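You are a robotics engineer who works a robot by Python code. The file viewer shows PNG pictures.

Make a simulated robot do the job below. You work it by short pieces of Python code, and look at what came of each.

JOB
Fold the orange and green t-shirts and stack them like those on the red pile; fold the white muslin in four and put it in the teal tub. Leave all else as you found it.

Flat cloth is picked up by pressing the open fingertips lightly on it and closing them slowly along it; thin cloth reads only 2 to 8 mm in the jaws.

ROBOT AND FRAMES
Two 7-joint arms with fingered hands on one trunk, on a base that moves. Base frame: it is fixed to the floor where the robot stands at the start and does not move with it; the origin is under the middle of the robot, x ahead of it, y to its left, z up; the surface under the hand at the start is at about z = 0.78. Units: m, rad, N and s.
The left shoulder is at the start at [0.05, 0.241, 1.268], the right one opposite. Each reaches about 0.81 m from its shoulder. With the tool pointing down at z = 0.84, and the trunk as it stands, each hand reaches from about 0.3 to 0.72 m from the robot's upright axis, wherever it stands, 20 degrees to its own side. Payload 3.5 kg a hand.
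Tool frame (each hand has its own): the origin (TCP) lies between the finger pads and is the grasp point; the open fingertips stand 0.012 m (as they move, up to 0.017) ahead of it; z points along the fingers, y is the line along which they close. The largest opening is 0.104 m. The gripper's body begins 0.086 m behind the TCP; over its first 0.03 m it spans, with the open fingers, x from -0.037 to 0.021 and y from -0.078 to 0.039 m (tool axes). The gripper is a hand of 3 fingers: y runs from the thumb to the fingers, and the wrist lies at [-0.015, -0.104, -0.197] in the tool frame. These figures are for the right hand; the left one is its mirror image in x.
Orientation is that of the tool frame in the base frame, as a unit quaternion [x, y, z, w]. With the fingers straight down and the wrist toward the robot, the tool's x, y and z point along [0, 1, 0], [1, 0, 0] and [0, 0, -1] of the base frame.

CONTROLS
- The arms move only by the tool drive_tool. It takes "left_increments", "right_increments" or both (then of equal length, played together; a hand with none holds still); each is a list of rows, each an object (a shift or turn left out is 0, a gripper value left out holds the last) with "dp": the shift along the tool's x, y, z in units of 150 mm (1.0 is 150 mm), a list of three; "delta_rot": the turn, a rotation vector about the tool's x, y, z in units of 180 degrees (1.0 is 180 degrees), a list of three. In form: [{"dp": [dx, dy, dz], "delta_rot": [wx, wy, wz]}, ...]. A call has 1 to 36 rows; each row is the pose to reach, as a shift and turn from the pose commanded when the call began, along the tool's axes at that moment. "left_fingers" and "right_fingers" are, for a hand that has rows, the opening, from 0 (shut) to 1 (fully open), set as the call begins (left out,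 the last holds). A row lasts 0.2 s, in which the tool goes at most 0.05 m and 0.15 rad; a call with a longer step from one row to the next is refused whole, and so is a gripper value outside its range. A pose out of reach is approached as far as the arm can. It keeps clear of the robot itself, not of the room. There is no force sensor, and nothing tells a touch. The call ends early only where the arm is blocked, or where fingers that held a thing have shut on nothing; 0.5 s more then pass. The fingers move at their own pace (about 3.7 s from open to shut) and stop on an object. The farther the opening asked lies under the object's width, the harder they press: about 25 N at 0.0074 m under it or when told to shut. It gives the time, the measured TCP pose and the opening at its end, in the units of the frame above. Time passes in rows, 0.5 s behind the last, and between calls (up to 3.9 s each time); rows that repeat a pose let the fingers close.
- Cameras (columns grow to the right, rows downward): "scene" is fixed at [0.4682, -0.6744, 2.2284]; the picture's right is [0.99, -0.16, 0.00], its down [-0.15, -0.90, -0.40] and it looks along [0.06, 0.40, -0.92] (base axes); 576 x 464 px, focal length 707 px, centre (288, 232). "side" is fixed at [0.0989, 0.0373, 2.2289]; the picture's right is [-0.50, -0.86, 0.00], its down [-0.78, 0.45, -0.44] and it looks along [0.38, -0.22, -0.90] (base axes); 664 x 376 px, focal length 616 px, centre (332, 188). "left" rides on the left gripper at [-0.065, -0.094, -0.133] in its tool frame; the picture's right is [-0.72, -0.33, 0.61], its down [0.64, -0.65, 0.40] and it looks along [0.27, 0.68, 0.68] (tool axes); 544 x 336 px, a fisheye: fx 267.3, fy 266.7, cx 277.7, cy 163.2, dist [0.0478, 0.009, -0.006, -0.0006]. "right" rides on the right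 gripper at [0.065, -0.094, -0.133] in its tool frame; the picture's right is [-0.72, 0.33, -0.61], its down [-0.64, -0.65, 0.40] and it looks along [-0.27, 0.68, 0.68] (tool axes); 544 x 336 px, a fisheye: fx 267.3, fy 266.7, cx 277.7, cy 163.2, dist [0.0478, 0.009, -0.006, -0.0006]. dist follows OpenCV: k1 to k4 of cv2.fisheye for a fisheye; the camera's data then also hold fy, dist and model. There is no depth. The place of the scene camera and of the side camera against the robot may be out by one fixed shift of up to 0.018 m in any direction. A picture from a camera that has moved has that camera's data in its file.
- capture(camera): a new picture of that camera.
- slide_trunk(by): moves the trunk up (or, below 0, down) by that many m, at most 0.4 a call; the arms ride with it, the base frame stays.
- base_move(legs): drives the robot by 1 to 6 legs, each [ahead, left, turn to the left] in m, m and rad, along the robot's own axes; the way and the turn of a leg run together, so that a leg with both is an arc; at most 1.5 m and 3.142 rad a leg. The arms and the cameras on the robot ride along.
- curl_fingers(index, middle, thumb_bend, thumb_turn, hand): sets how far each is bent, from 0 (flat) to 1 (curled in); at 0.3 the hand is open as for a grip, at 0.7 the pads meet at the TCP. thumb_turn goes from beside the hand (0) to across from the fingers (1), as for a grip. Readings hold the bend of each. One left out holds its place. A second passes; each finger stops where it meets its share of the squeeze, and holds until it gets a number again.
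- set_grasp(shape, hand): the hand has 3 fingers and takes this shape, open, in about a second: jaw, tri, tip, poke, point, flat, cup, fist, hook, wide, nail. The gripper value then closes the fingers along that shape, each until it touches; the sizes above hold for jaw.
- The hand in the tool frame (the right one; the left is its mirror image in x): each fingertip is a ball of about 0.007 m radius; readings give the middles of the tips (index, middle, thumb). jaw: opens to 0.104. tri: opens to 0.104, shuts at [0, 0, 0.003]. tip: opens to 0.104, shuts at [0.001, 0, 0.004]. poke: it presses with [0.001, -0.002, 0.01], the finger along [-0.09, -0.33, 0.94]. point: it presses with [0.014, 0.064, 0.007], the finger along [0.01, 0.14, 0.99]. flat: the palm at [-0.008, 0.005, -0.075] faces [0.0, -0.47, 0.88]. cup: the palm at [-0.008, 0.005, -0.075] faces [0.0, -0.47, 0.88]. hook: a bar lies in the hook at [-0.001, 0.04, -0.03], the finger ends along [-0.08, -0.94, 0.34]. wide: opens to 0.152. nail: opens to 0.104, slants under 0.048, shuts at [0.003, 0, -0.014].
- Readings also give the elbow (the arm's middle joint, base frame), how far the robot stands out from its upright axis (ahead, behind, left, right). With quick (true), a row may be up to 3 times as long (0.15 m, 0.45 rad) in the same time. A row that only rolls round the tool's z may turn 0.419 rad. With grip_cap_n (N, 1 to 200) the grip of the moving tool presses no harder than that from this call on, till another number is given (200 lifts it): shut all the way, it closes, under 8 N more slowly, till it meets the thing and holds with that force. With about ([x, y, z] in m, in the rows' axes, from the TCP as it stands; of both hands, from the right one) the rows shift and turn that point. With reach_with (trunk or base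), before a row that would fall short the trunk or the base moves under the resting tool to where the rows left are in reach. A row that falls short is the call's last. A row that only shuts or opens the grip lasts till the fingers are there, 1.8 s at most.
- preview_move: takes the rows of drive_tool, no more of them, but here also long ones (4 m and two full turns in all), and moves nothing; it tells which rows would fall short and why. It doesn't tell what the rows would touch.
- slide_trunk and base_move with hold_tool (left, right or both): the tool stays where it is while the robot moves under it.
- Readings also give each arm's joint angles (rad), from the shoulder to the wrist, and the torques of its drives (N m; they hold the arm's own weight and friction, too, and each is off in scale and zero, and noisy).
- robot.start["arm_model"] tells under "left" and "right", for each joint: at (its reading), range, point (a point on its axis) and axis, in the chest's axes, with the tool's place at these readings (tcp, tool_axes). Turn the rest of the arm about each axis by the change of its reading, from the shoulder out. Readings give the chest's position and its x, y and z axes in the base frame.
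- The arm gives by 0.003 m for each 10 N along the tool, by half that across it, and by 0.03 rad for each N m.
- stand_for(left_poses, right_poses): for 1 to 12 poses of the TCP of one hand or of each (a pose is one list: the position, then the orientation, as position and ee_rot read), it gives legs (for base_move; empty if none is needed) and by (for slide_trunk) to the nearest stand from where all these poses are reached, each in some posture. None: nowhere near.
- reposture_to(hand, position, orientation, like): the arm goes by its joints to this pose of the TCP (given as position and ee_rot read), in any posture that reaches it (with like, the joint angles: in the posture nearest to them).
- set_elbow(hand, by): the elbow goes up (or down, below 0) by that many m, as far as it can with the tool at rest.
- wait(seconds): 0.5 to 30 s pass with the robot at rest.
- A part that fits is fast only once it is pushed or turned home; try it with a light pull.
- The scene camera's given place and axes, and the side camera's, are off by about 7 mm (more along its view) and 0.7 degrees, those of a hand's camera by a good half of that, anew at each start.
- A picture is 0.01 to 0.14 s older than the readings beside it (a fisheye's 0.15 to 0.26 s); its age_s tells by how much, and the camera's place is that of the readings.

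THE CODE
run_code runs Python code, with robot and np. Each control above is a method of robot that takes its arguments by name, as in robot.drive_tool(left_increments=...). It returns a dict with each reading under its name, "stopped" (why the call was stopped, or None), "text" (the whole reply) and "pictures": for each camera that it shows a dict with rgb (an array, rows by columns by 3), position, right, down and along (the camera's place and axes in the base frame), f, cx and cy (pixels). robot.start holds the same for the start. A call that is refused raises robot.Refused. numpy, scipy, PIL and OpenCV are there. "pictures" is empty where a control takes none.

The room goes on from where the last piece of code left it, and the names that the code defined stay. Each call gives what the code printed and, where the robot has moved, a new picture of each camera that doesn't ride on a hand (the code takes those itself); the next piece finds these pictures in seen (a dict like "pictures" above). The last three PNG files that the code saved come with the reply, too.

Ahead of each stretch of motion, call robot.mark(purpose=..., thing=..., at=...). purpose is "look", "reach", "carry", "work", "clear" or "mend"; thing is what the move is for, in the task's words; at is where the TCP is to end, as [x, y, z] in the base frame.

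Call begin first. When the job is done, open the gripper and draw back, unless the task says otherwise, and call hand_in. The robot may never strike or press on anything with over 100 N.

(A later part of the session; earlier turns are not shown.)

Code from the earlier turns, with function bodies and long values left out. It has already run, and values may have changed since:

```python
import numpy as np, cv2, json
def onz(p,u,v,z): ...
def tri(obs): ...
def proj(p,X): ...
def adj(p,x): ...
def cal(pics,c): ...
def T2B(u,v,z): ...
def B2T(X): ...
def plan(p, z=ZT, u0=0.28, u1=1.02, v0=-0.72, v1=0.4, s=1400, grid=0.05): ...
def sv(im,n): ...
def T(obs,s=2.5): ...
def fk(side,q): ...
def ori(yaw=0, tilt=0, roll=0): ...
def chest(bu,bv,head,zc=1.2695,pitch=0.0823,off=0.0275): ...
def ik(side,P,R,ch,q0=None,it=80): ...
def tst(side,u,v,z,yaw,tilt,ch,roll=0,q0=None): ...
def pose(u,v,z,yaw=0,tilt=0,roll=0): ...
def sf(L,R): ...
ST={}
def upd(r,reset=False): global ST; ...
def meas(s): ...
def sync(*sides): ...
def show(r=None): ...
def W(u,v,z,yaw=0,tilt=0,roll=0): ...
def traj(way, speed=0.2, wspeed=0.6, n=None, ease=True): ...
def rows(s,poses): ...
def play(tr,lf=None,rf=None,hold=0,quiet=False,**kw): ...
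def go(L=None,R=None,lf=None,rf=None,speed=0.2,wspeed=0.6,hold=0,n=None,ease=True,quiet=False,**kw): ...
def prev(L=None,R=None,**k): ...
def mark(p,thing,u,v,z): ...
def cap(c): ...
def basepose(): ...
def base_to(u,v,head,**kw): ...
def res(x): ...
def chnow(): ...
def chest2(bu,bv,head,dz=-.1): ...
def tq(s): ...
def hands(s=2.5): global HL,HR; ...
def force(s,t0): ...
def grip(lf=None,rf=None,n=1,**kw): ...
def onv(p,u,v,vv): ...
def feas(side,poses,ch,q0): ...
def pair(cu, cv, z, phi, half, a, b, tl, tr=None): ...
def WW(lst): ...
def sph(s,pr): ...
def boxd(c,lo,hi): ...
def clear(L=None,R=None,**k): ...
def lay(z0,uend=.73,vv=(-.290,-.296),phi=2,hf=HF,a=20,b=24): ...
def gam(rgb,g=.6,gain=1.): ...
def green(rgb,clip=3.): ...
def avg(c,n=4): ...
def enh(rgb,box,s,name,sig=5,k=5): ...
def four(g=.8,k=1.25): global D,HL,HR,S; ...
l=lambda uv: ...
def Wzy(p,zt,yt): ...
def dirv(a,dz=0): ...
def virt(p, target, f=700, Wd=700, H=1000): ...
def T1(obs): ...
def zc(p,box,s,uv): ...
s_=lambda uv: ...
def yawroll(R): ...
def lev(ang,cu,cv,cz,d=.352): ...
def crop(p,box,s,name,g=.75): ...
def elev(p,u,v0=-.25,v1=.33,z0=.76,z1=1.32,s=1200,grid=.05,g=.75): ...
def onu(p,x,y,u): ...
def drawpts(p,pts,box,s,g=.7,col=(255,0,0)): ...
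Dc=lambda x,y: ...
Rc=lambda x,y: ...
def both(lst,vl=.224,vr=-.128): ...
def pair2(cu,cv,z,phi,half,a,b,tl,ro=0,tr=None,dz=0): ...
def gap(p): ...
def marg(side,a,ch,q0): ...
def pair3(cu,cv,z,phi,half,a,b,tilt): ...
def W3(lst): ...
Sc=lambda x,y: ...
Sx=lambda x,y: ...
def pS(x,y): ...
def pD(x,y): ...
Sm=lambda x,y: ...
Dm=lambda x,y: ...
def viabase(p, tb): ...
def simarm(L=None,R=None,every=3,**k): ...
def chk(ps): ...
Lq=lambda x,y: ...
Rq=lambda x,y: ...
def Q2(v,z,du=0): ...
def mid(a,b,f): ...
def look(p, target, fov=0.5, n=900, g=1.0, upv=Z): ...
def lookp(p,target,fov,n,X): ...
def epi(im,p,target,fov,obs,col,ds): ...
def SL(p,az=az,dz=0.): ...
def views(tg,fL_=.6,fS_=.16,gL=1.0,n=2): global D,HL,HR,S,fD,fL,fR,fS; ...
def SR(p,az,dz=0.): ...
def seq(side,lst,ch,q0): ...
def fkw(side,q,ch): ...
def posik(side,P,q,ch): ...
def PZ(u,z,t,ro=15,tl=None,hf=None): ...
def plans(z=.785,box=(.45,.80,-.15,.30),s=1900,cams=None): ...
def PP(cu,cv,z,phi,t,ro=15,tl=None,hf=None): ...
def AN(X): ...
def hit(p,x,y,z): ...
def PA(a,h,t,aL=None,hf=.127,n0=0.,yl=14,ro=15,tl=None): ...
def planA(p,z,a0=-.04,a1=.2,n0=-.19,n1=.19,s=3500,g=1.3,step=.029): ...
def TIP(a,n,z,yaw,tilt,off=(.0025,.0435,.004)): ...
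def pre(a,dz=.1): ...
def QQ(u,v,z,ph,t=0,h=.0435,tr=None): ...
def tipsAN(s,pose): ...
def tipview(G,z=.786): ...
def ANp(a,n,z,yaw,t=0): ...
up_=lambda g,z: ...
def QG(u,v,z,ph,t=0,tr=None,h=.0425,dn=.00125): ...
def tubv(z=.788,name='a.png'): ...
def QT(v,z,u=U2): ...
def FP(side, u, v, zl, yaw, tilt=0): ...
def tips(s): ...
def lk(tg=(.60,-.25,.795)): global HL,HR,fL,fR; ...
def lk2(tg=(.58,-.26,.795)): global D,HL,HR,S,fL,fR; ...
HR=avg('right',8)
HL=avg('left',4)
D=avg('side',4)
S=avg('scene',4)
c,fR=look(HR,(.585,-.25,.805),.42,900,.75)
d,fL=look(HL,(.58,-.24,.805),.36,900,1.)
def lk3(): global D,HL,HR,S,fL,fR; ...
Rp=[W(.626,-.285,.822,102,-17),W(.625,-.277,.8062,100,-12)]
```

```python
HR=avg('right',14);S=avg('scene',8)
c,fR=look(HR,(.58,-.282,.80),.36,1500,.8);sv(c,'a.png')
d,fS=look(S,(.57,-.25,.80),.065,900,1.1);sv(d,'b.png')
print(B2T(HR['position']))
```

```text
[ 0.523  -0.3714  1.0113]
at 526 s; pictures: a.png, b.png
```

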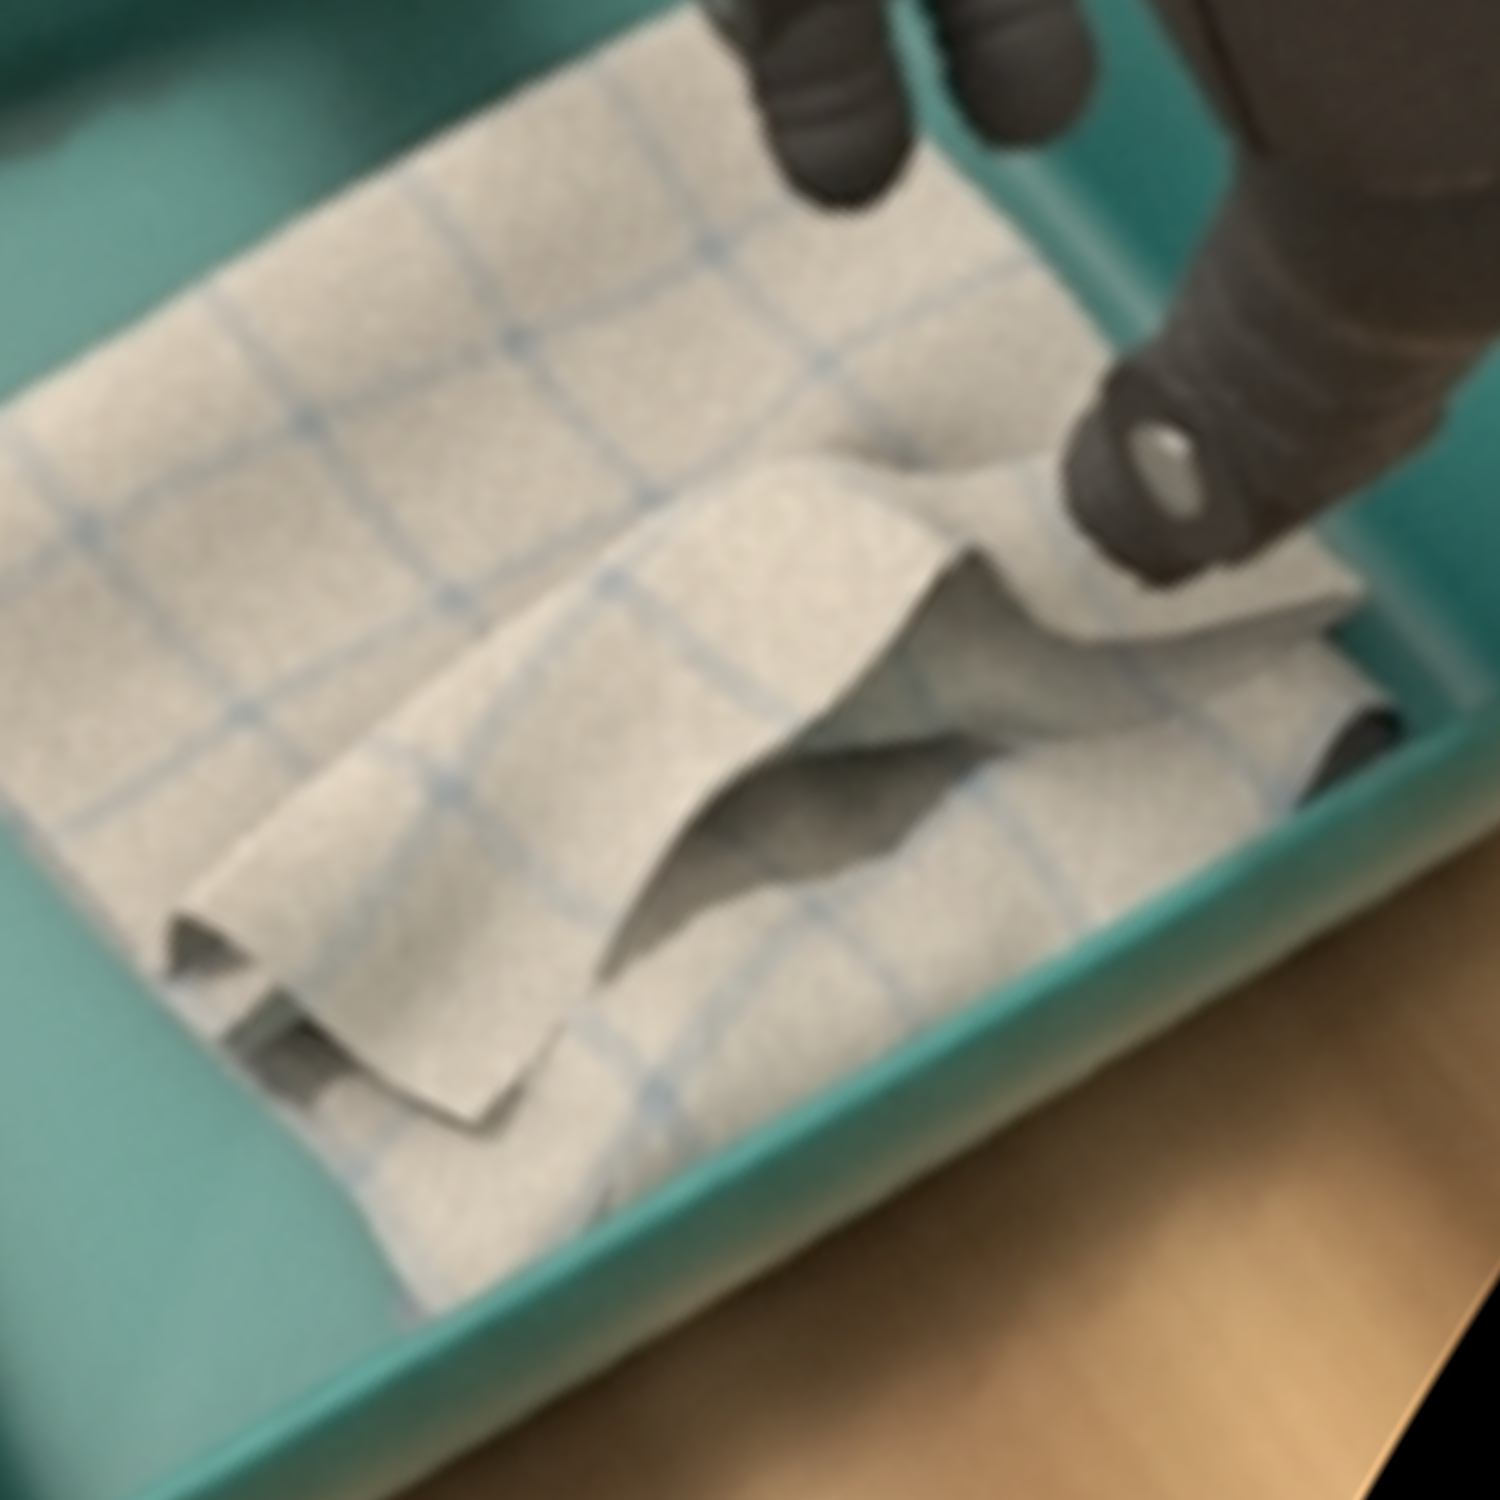

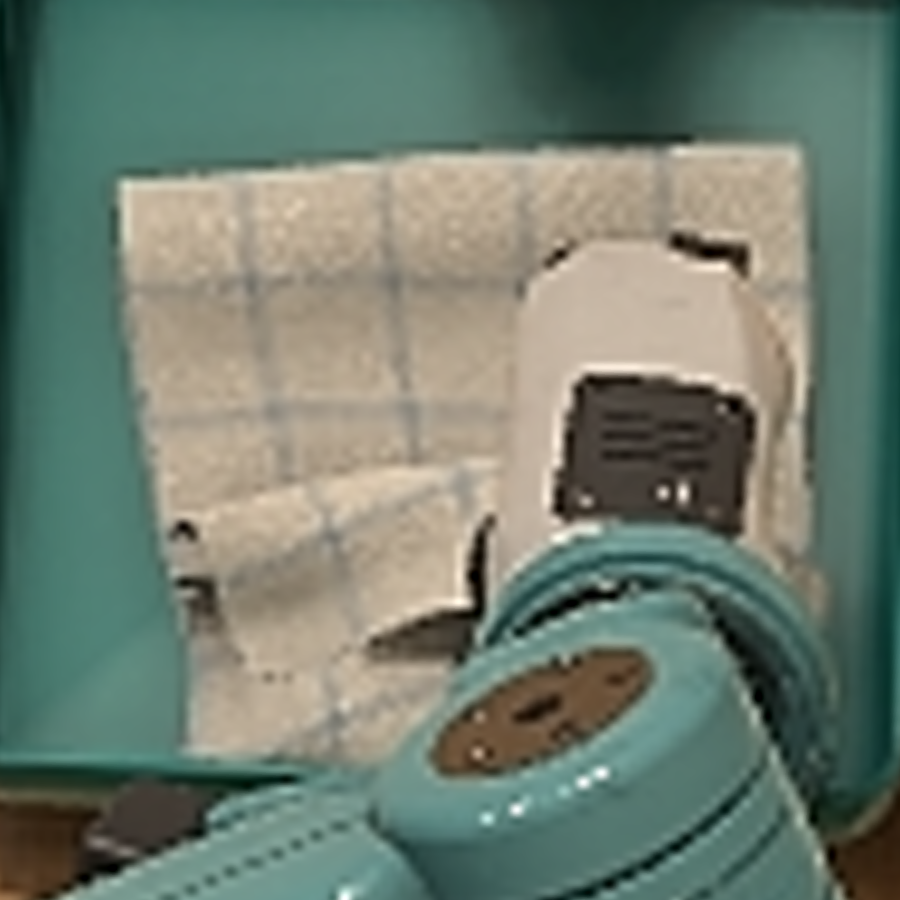

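```python
Lp=[W(.548,-.17,.885,-86),W(.533,-.262,.86,-90),W(.532,-.267,.825,-90),W(.532,-.267,.8016,-90)]
Rp=[W(.622,-.335,.885,84),W(.63,-.365,.888,86),W(.63,-.372,.888,86),W(.63,-.372,.888,86)]
clear(Lp,Rp,speed=[.12,.12,.07,.04]);simarm(Lp,Rp,speed=[.12,.12,.07,.04],every=5)
```

```text
15 {'hands': (0.053, 8), 'l tubL': (0.056, 1), 'l tubR': (0.008, 13), 'l tubN': (0.038, 13), 'r stack': (0.044, 11), 'r tubR': (0.053, 0)}
left 0.0 [ 1.46  0.27 -1.53  1.72  1.22 -0.94  0.15] elb [0.54 0.2  1.09] wr [ 0.55 -0.07  1.08]
left 0.0 [ 1.31 -0.04 -1.47  1.36  1.16 -0.94 -0.03] elb [0.52 0.12 1.05] wr [ 0.55 -0.16  1.04]
left 0.0 [ 1.19 -0.06 -1.44  1.27  1.08 -0.92 -0.12] elb [0.5  0.11 1.02] wr [ 0.55 -0.16  1.  ]
right 0.0 [ 1.24  0.72 -1.    1.26  1.76 -1.45 -1.24] elb [ 0.35 -0.48  1.07] wr [ 0.63 -0.44  1.08]
right 0.0 [ 1.31  0.71 -1.06  1.12  1.82 -1.49 -1.38] elb [ 0.36 -0.48  1.08] wr [ 0.64 -0.47  1.09]
right 0.0 [ 1.32  0.72 -1.09  1.11  1.84 -1.49 -1.39] elb [ 0.36 -0.49  1.08] wr [ 0.64 -0.48  1.09]
at 526 s; pictures: none, as the robot has not moved
```

```python
mark('reach','white muslin',.532,-.267,.802)
go(Lp,Rp,lf=.36,speed=[.12,.12,.07,.04],quiet=True)
print(tips('left').round(4),ST['left_joint torques'])
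grip(lf=0,grip_cap_n=10,quiet=True)
print(tips('left').round(4),ST['left_joint torques'])
mark('work','white muslin',.535,-.262,.852)
go([W(.533,-.264,.826,-90),W(.535,-.258,.852,-90,5)],None,speed=.05)
def lk4(tg=(.56,-.27,.815)):
    global HR,HL,S,D,fR,fL
    HR=avg('right',8);HL=avg('left',4);D=avg('side',4);S=avg('scene',2)
    c,fR=look(HR,tg,.33,1000,.8);d,fL=look(HL,(.55,-.25,.81),.45,1000,1.);sv(np.hstack([d,c]),'a.png')
    sv(np.hstack([plan(p,.791,.47,.67,-.335,-.13,s=4200,grid=.02) for p in(D,HR)]),'b.png')
lk4()
```

```text
[[ 0.5267 -0.2926  0.7976]
 [ 0.544  -0.293   0.7974]
 [ 0.5322 -0.2398  0.7988]] [13.61, -1.05, 5.52, 2.88, 0.22, 0.7, -0.01]
[[ 0.5273 -0.2701  0.7985]
 [ 0.5433 -0.272   0.7975]
 [ 0.5338 -0.2543  0.7991]] [13.09, -0.91, 4.93, 2.34, 0.32, 0.31, -0.06]
t 533.0 stopped None
  left T [ 0.5358 -0.2579  0.852 ] d [ 0.8  0.1 -0. ] drot [-0.003  0.006  0.   ] open 0.0 elb [0.53 0.14 1.06] q [ 1.37  0.05 -1.56  1.46  1.19 -0.79  0.03]
  right T [ 0.6305 -0.3708  0.8869] d [ 0.5  1.2 -1.1] drot [-0.    -0.004  0.002] open 0.027 elb [ 0.36 -0.47  1.06] q [ 1.2   0.66 -0.83  1.12  1.66 -1.6  -1.36]
at 533 s; pictures: scene, side, a.png, b.png
```

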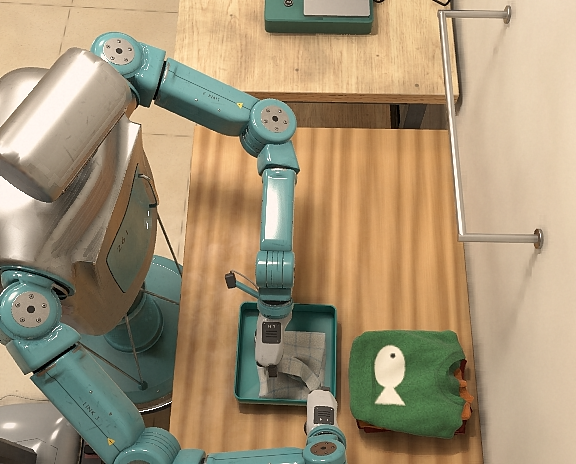

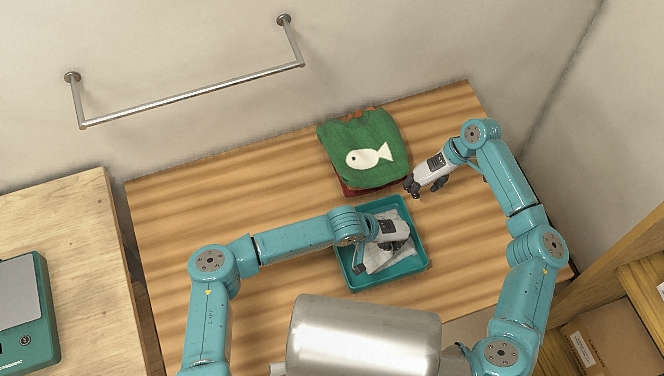

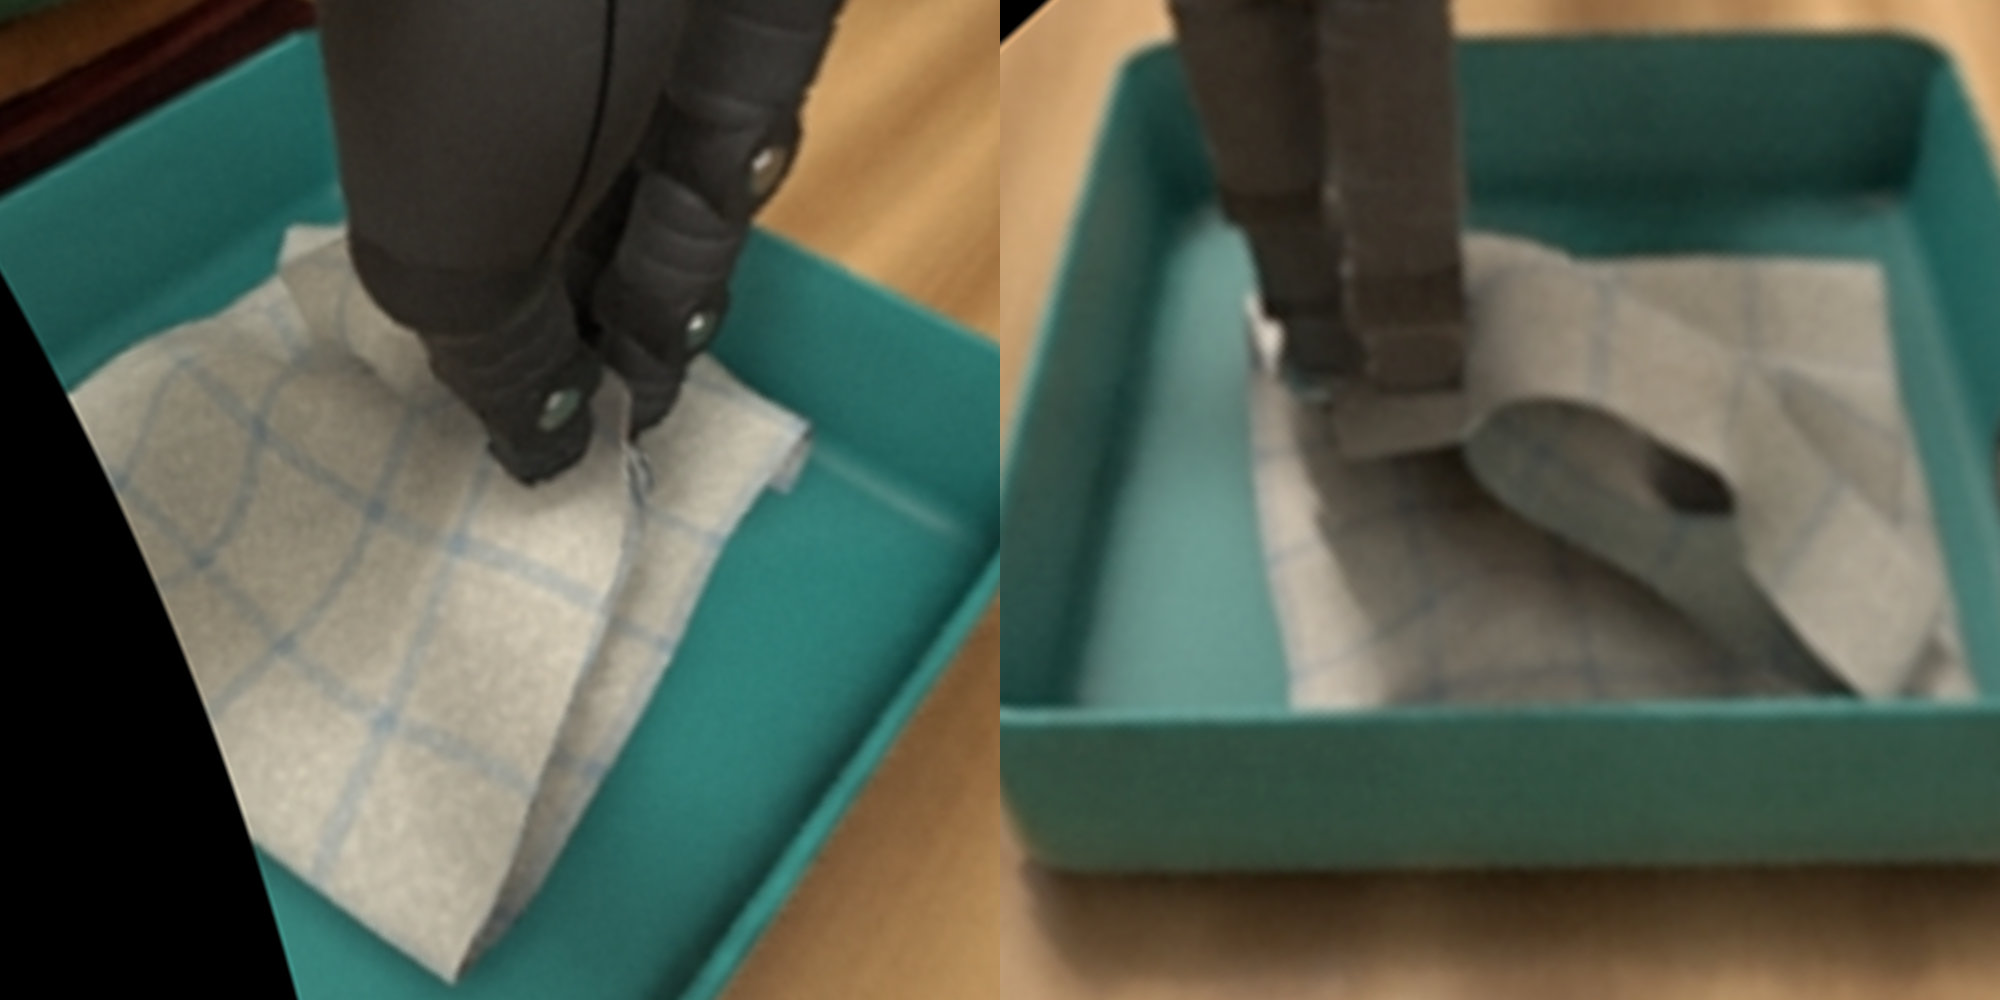

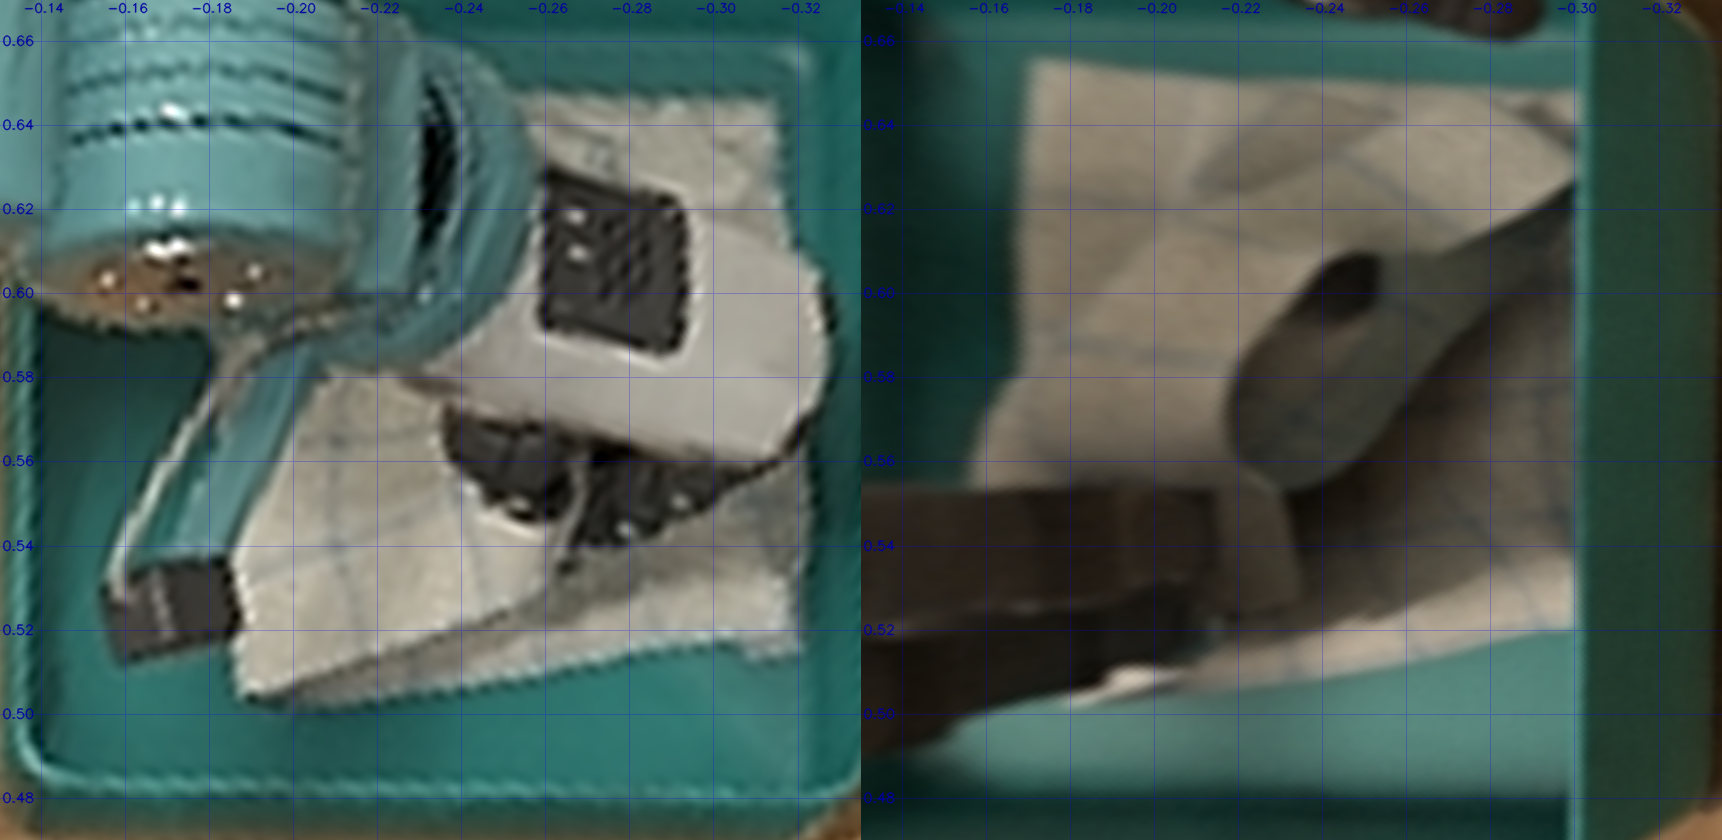

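```python
HR=avg('right',16);HL=avg('left',12)
c,fR=look(HR,(.56,-.265,.825),.2,1300,.55);sv(c,'a.png')
d,fL=look(HL,(.528,-.258,.835),.16,1100,.8);sv(d,'b.png')
print(B2T(HR['position']),B2T(HL['position']))
```

```text
[ 0.5546 -0.4641  1.0236] [ 0.4678 -0.1507  0.9756]
at 533 s; pictures: a.png, b.png
```

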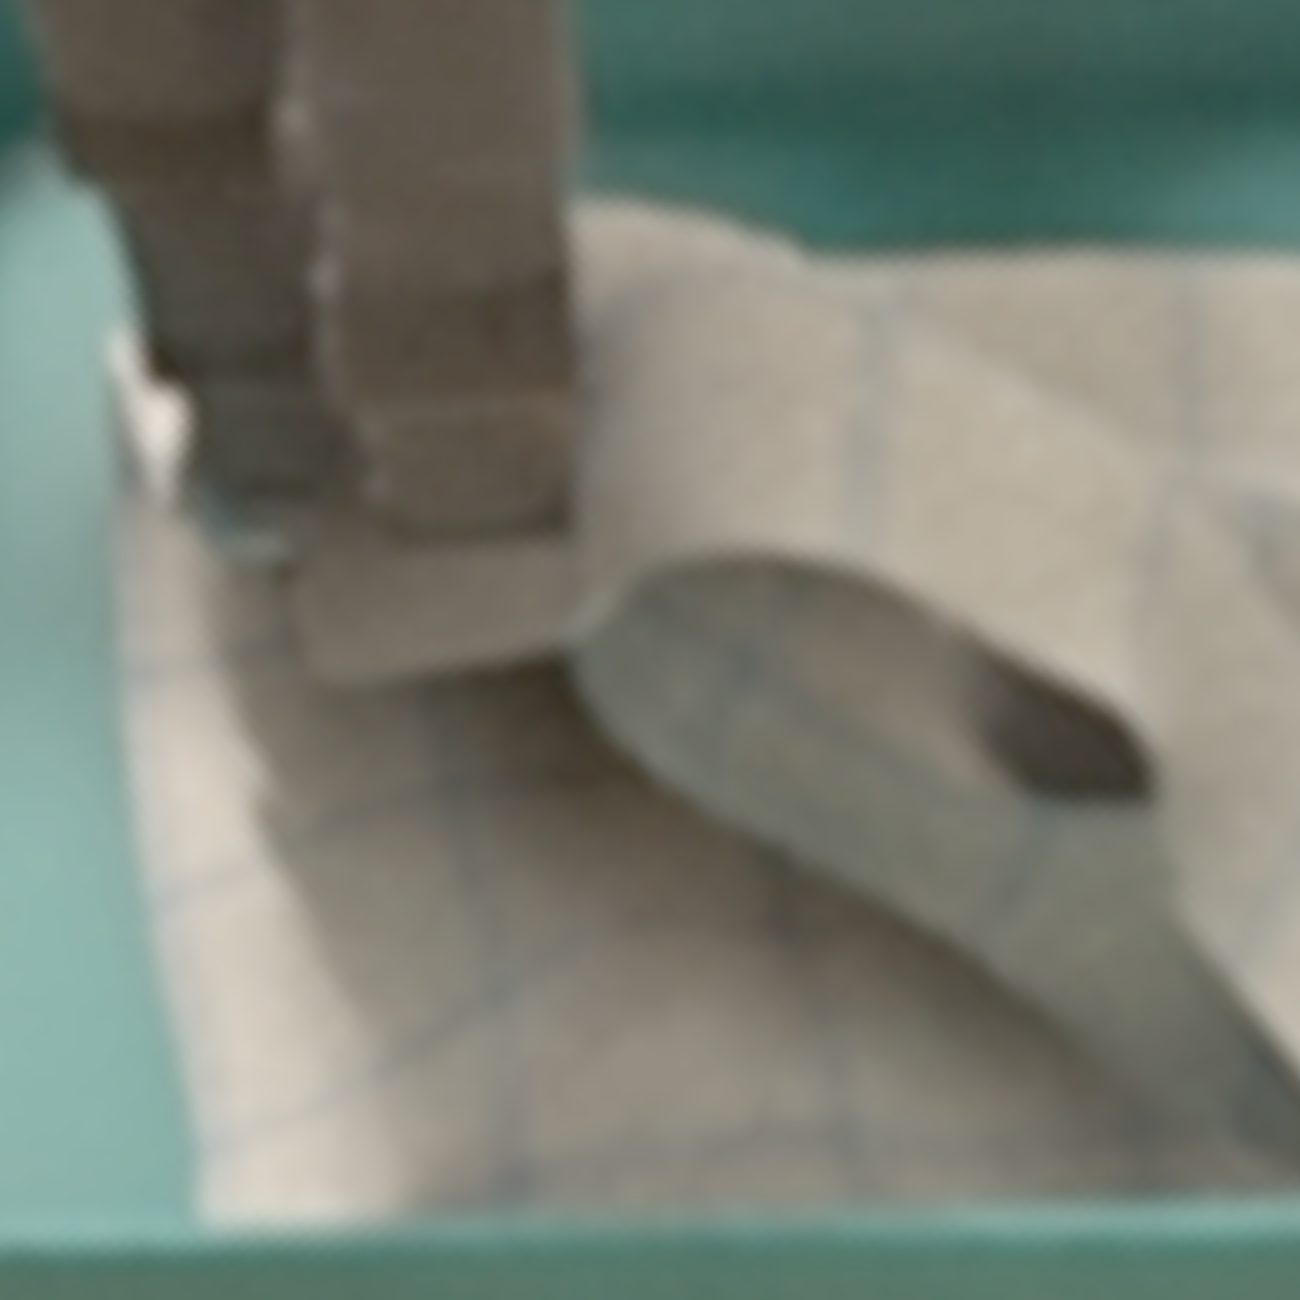

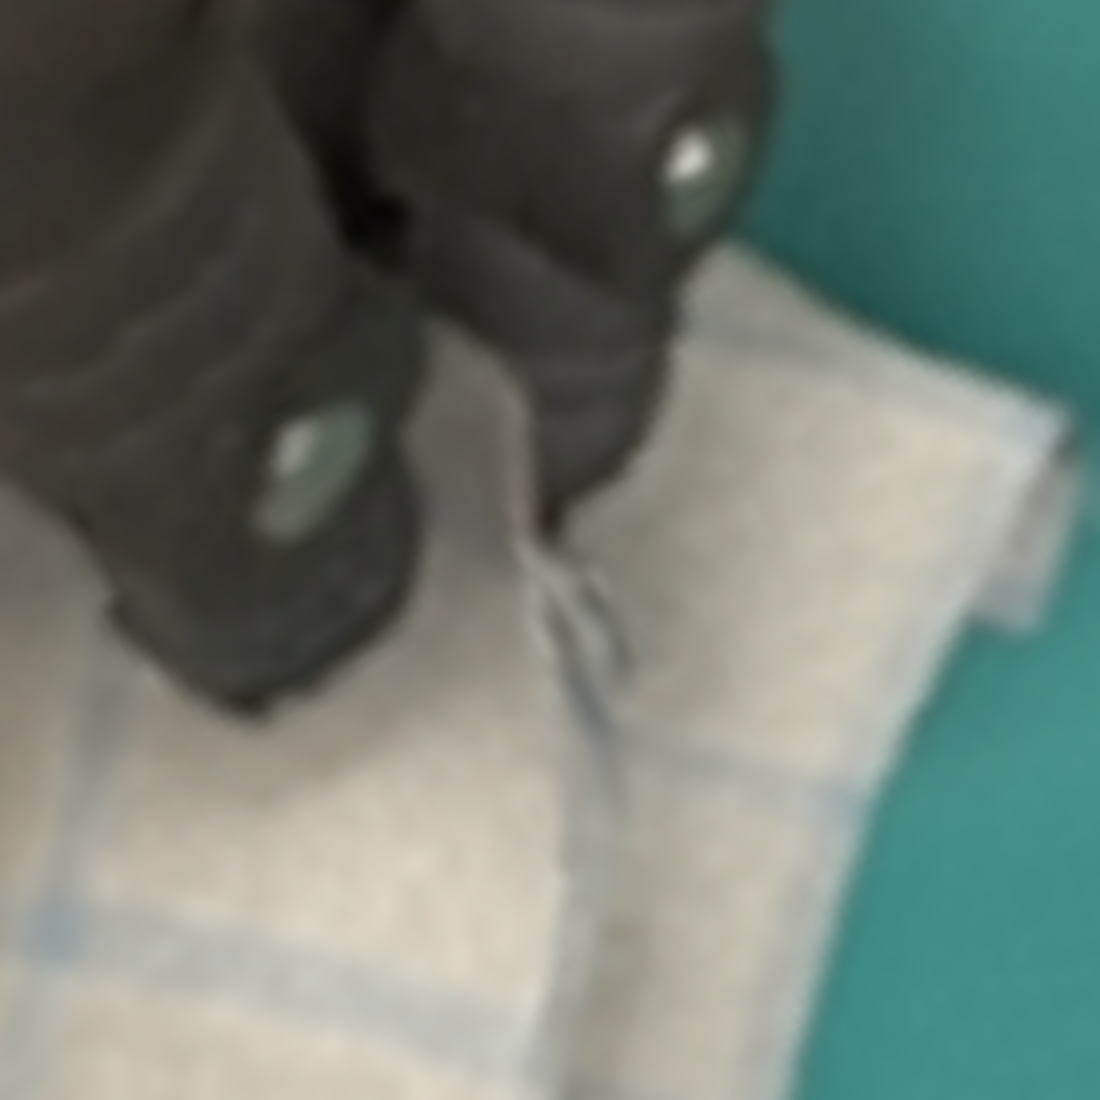

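```python
Rp=[W(.615,-.395,.825,84,14)]
clear(None,Rp,speed=.08);simarm(None,Rp,speed=.08,every=9)
mark('look','white muslin',.615,-.395,.825)
go(None,Rp,speed=.08)
HR=avg('right',16)
c,fR=look(HR,(.56,-.26,.825),.26,1400,.55);sv(c,'a.png');print(B2T(HR['position']))
```

```text
6 {'r stack': (0.043, 1), 'r tubR': (0.027, 5), 'r tubF': (0.046, 4)}
right 0.0 [ 1.11  0.66 -0.83  0.8   1.89 -1.56 -1.7 ] elb [ 0.35 -0.47  1.04] wr [ 0.61 -0.54  0.99]
t 534.7 stopped None
  left T [ 0.5358 -0.2582  0.8523] d [ 0.8 -0.2  0.3] drot [-0.003  0.006  0.   ] open 0.0 elb [0.53 0.14 1.06] q [ 1.37  0.05 -1.56  1.46  1.19 -0.79  0.03]
  right T [ 0.6155 -0.394   0.8246] d [ 0.5  1.  -0.4] drot [ 0.003 -0.005 -0.005] open 0.027 elb [ 0.35 -0.47  1.03] q [ 1.08  0.63 -0.72  0.81  1.81 -1.59 -1.7 ]
[ 0.5336 -0.5148  0.9337]
at 535 s; pictures: scene, side, a.png
```

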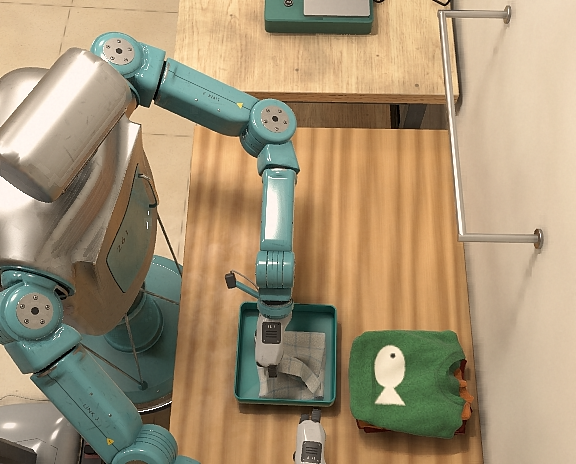

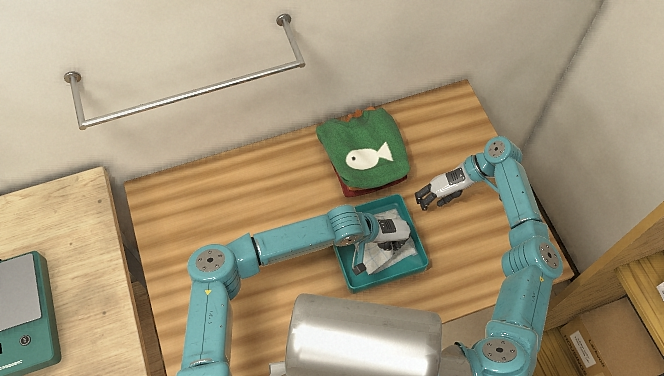

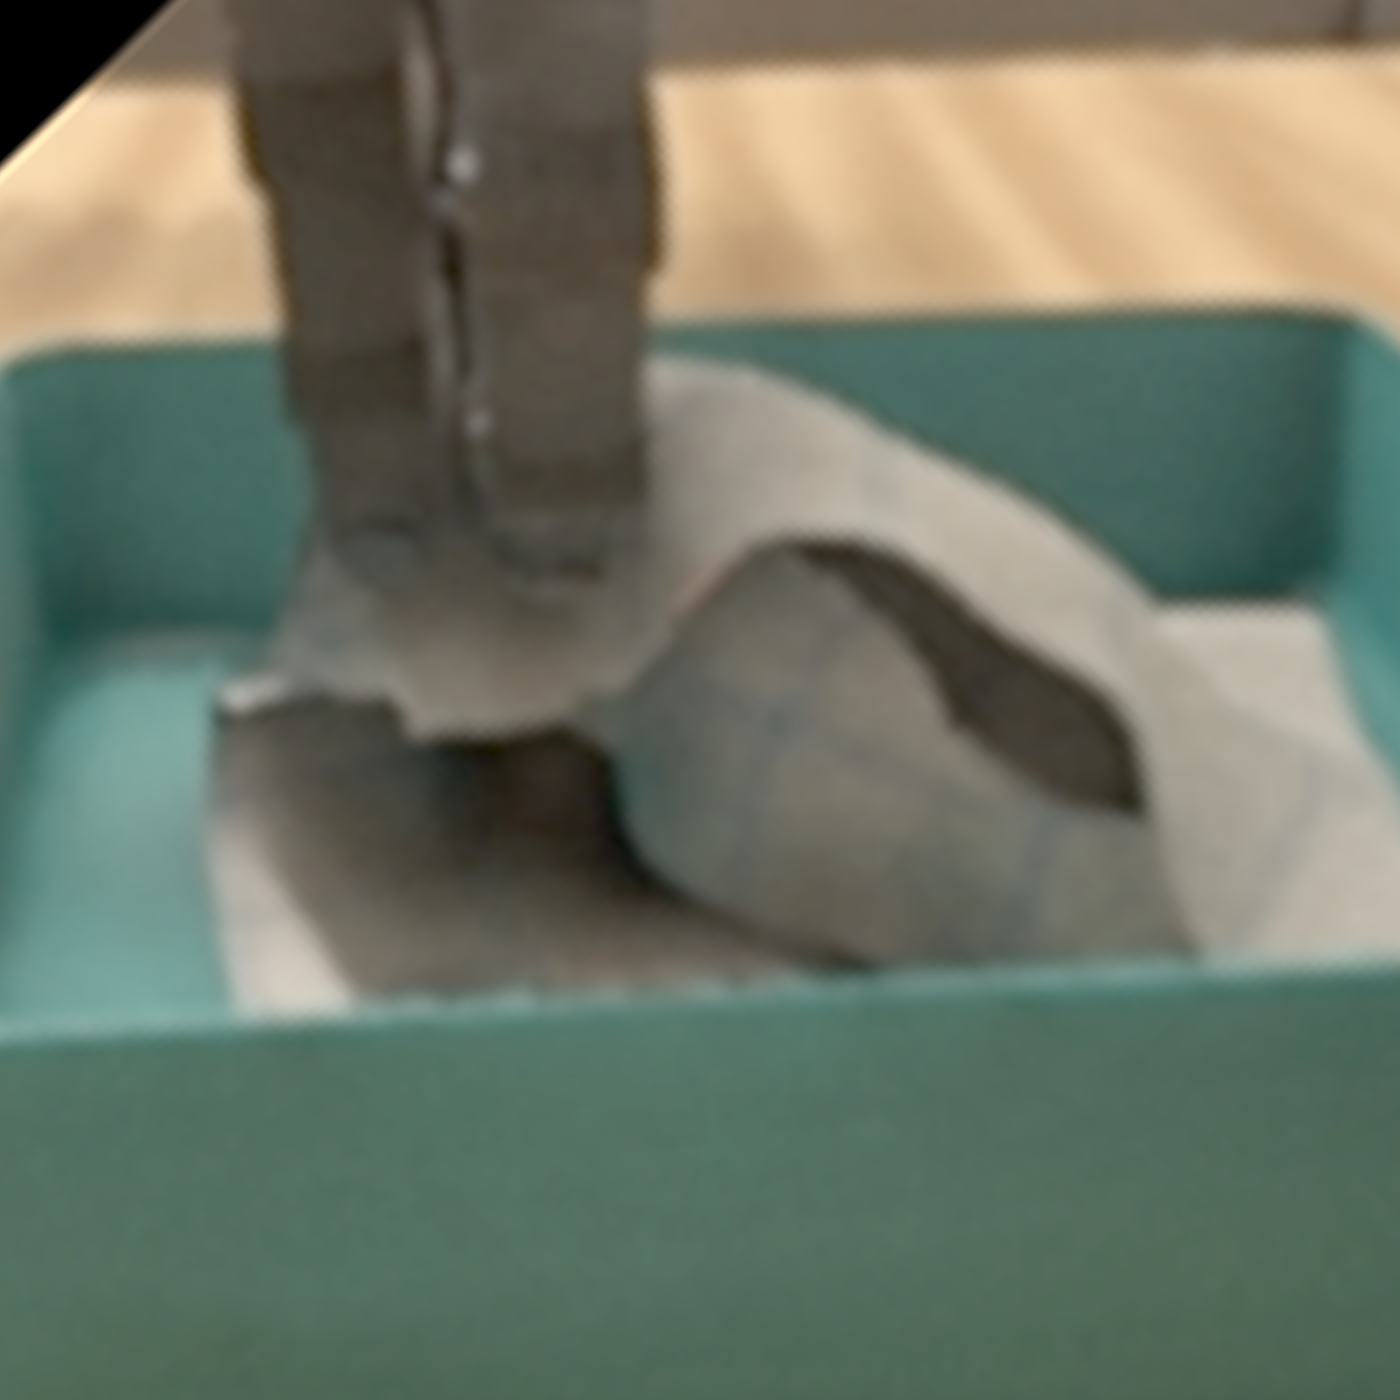

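```python
Lp=[W(.534,-.285,.851,-90,20),W(.532,-.304,.838,-90,30),W(.531,-.302,.824,-90,28)]
Lq=[W(.530,-.284,.8085,-90,16)]
Rp=[W(.617,-.392,.845,84,9),W(.62,-.385,.872,84,3),W(.622,-.378,.885,84,0)]
clear(Lp+Lq,Rp+Rp[-1:],speed=.045);simarm(Lp+Lq,None,speed=.045,every=4)
mark('work','white muslin',.530,-.284,.8085)
go(Lp,Rp,speed=.045)
lk4((.57,-.28,.81))
```

```text
12 {'hands': (0.055, 5), 'l tubL': (0.053, 8), 'l tubR': (-0.003, 10), 'l tubN': (0.036, 11), 'r stack': (0.048, 5), 'r tubR': (0.028, 0), 'r tubF': (0.047, 0)}
left 0.0 [ 1.15  0.09 -1.41  1.45  1.12 -0.57 -0.15] elb [0.5  0.16 1.01] wr [ 0.55 -0.12  1.  ]
left 0.0 [ 1.03  0.06 -1.38  1.35  1.19 -0.45 -0.37] elb [0.48 0.15 0.98] wr [ 0.55 -0.12  0.95]
left 0.0 [ 1.07  0.03 -1.37  1.36  1.06 -0.66 -0.22] elb [0.49 0.14 0.99] wr [ 0.55 -0.13  0.97]
t 536.8 stopped None
  left T [ 0.5316 -0.3022  0.824 ] d [ 0.6 -0.2  0. ] drot [-0.002  0.004 -0.   ] open 0.0 elb [0.5  0.15 1.  ] q [ 1.16  0.08 -1.55  1.35  1.25 -0.3  -0.26]
  right T [ 0.6222 -0.3774  0.8839] d [ 0.2  0.6 -1.1] drot [-0.001 -0.008 -0.004] open 0.027 elb [ 0.35 -0.48  1.06] q [ 1.18  0.7  -0.83  1.17  1.68 -1.57 -1.34]
at 537 s; pictures: scene, side, a.png, b.png
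```

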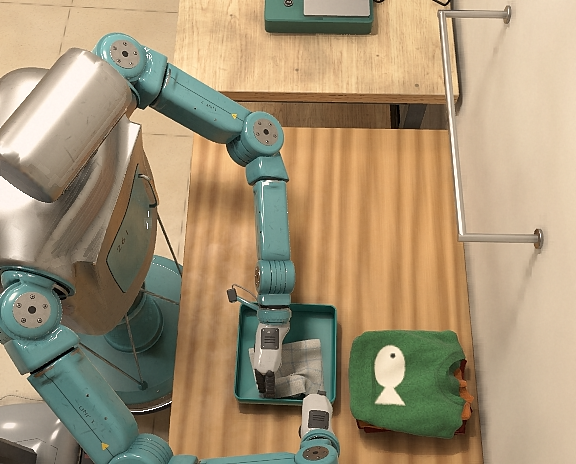

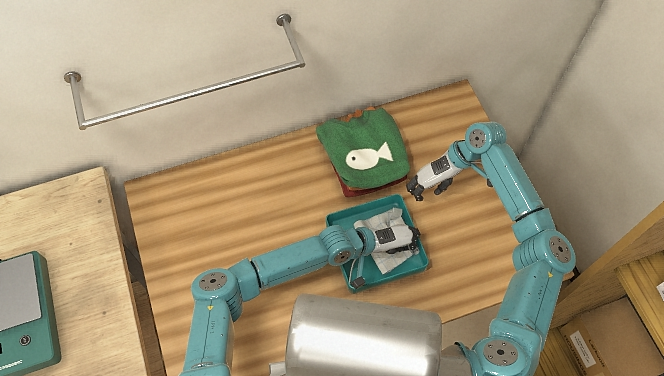

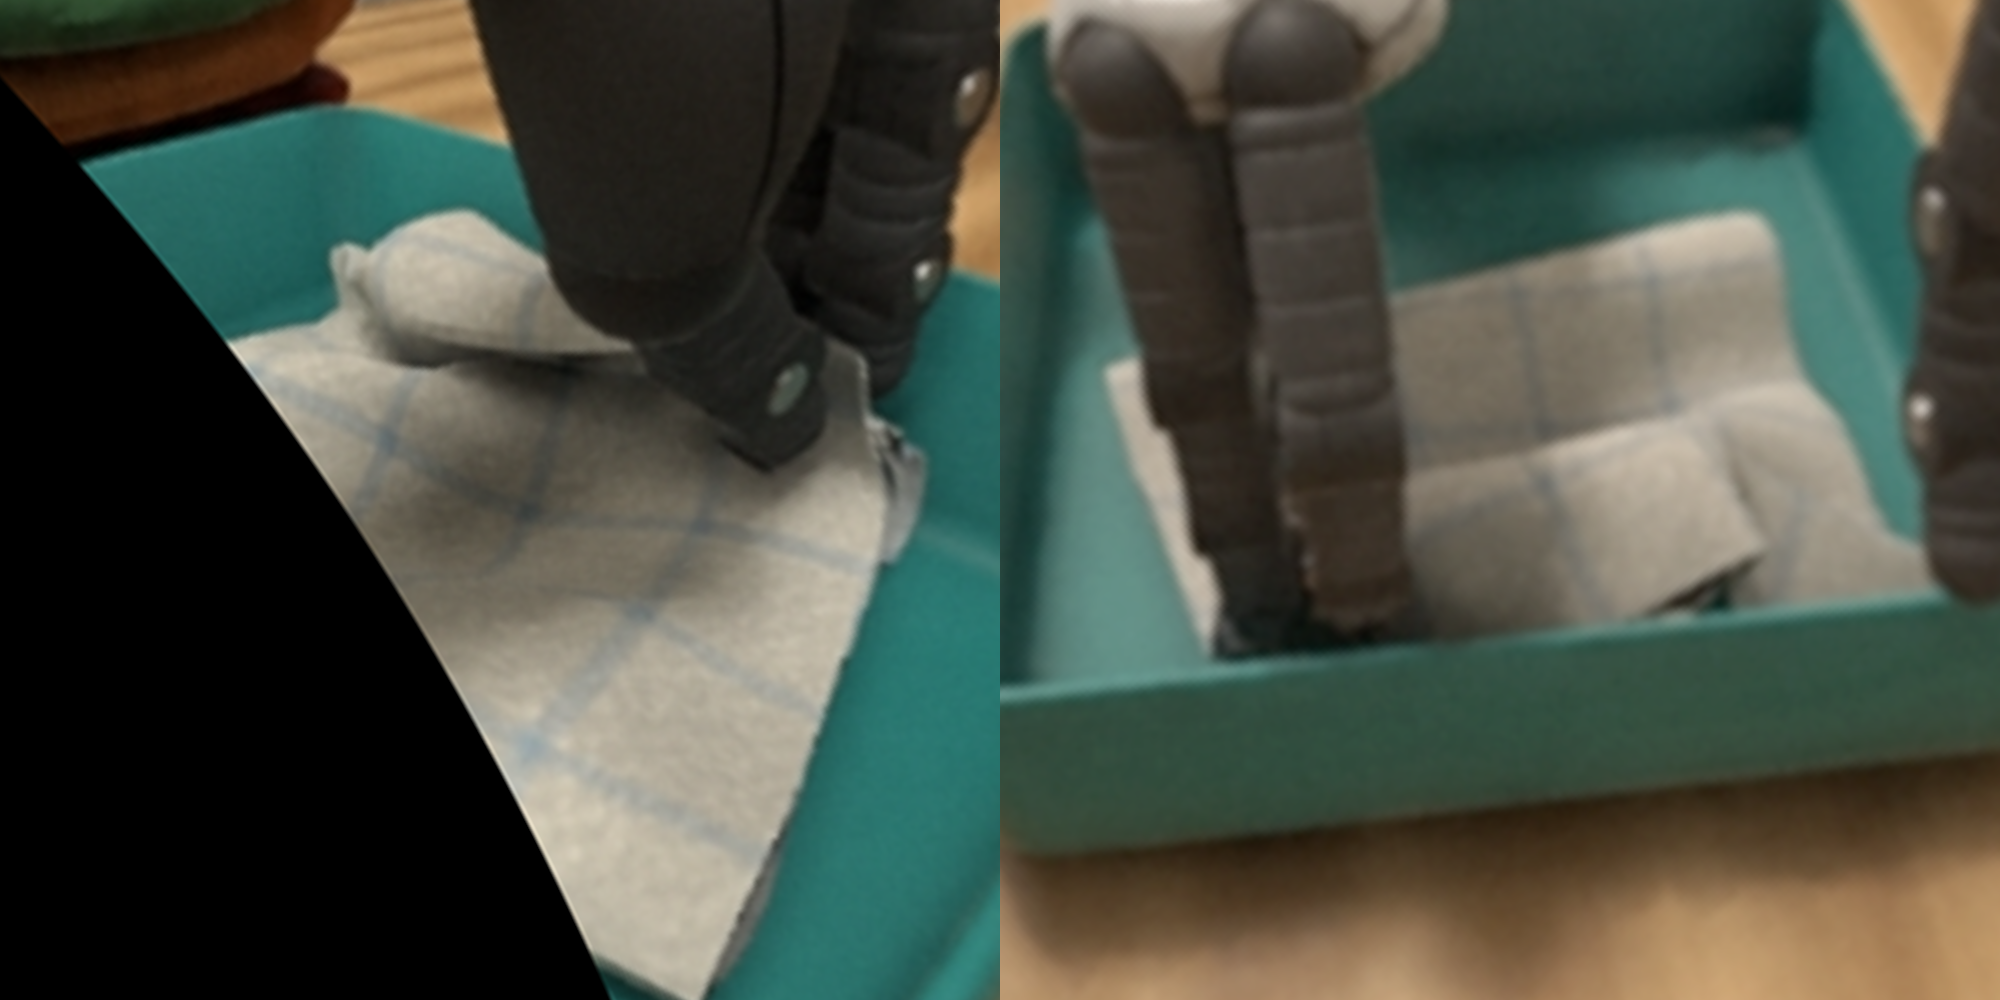

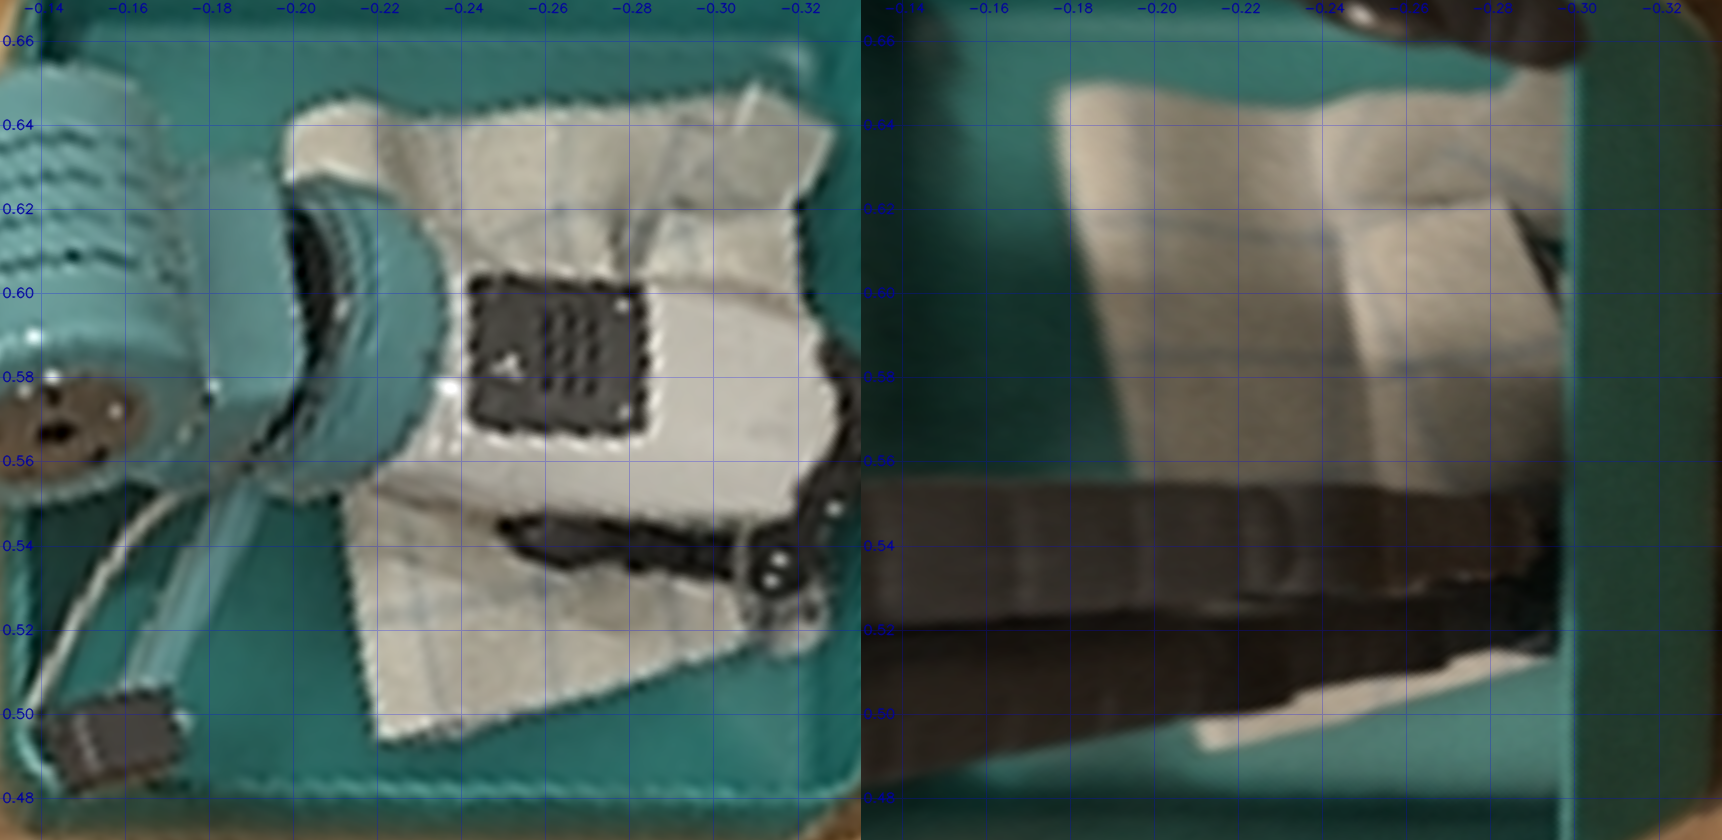

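```python
Lq=[W(.531,-.290,.8135,-90,21),W(.531,-.272,.8085,-90,12)]
mark('work','white muslin',.531,-.272,.8085)
go(Lq,None,speed=.04)
lk4((.57,-.27,.805))
```

```text
t 538.4 stopped None
  left T [ 0.5317 -0.2721  0.8085] d [ 0.7 -0.1  0. ] drot [-0.002 -0.001 -0.001] open 0.0 elb [0.51 0.15 1.03] q [ 1.25  0.05 -1.59  1.38  1.15 -0.59 -0.05]
  right T [ 0.6223 -0.3773  0.884 ] d [ 0.3  0.7 -1. ] drot [-0.003 -0.006 -0.004] open 0.027 elb [ 0.35 -0.48  1.06] q [ 1.18  0.7  -0.83  1.17  1.68 -1.57 -1.34]
at 538 s; pictures: scene, side, a.png, b.png
```

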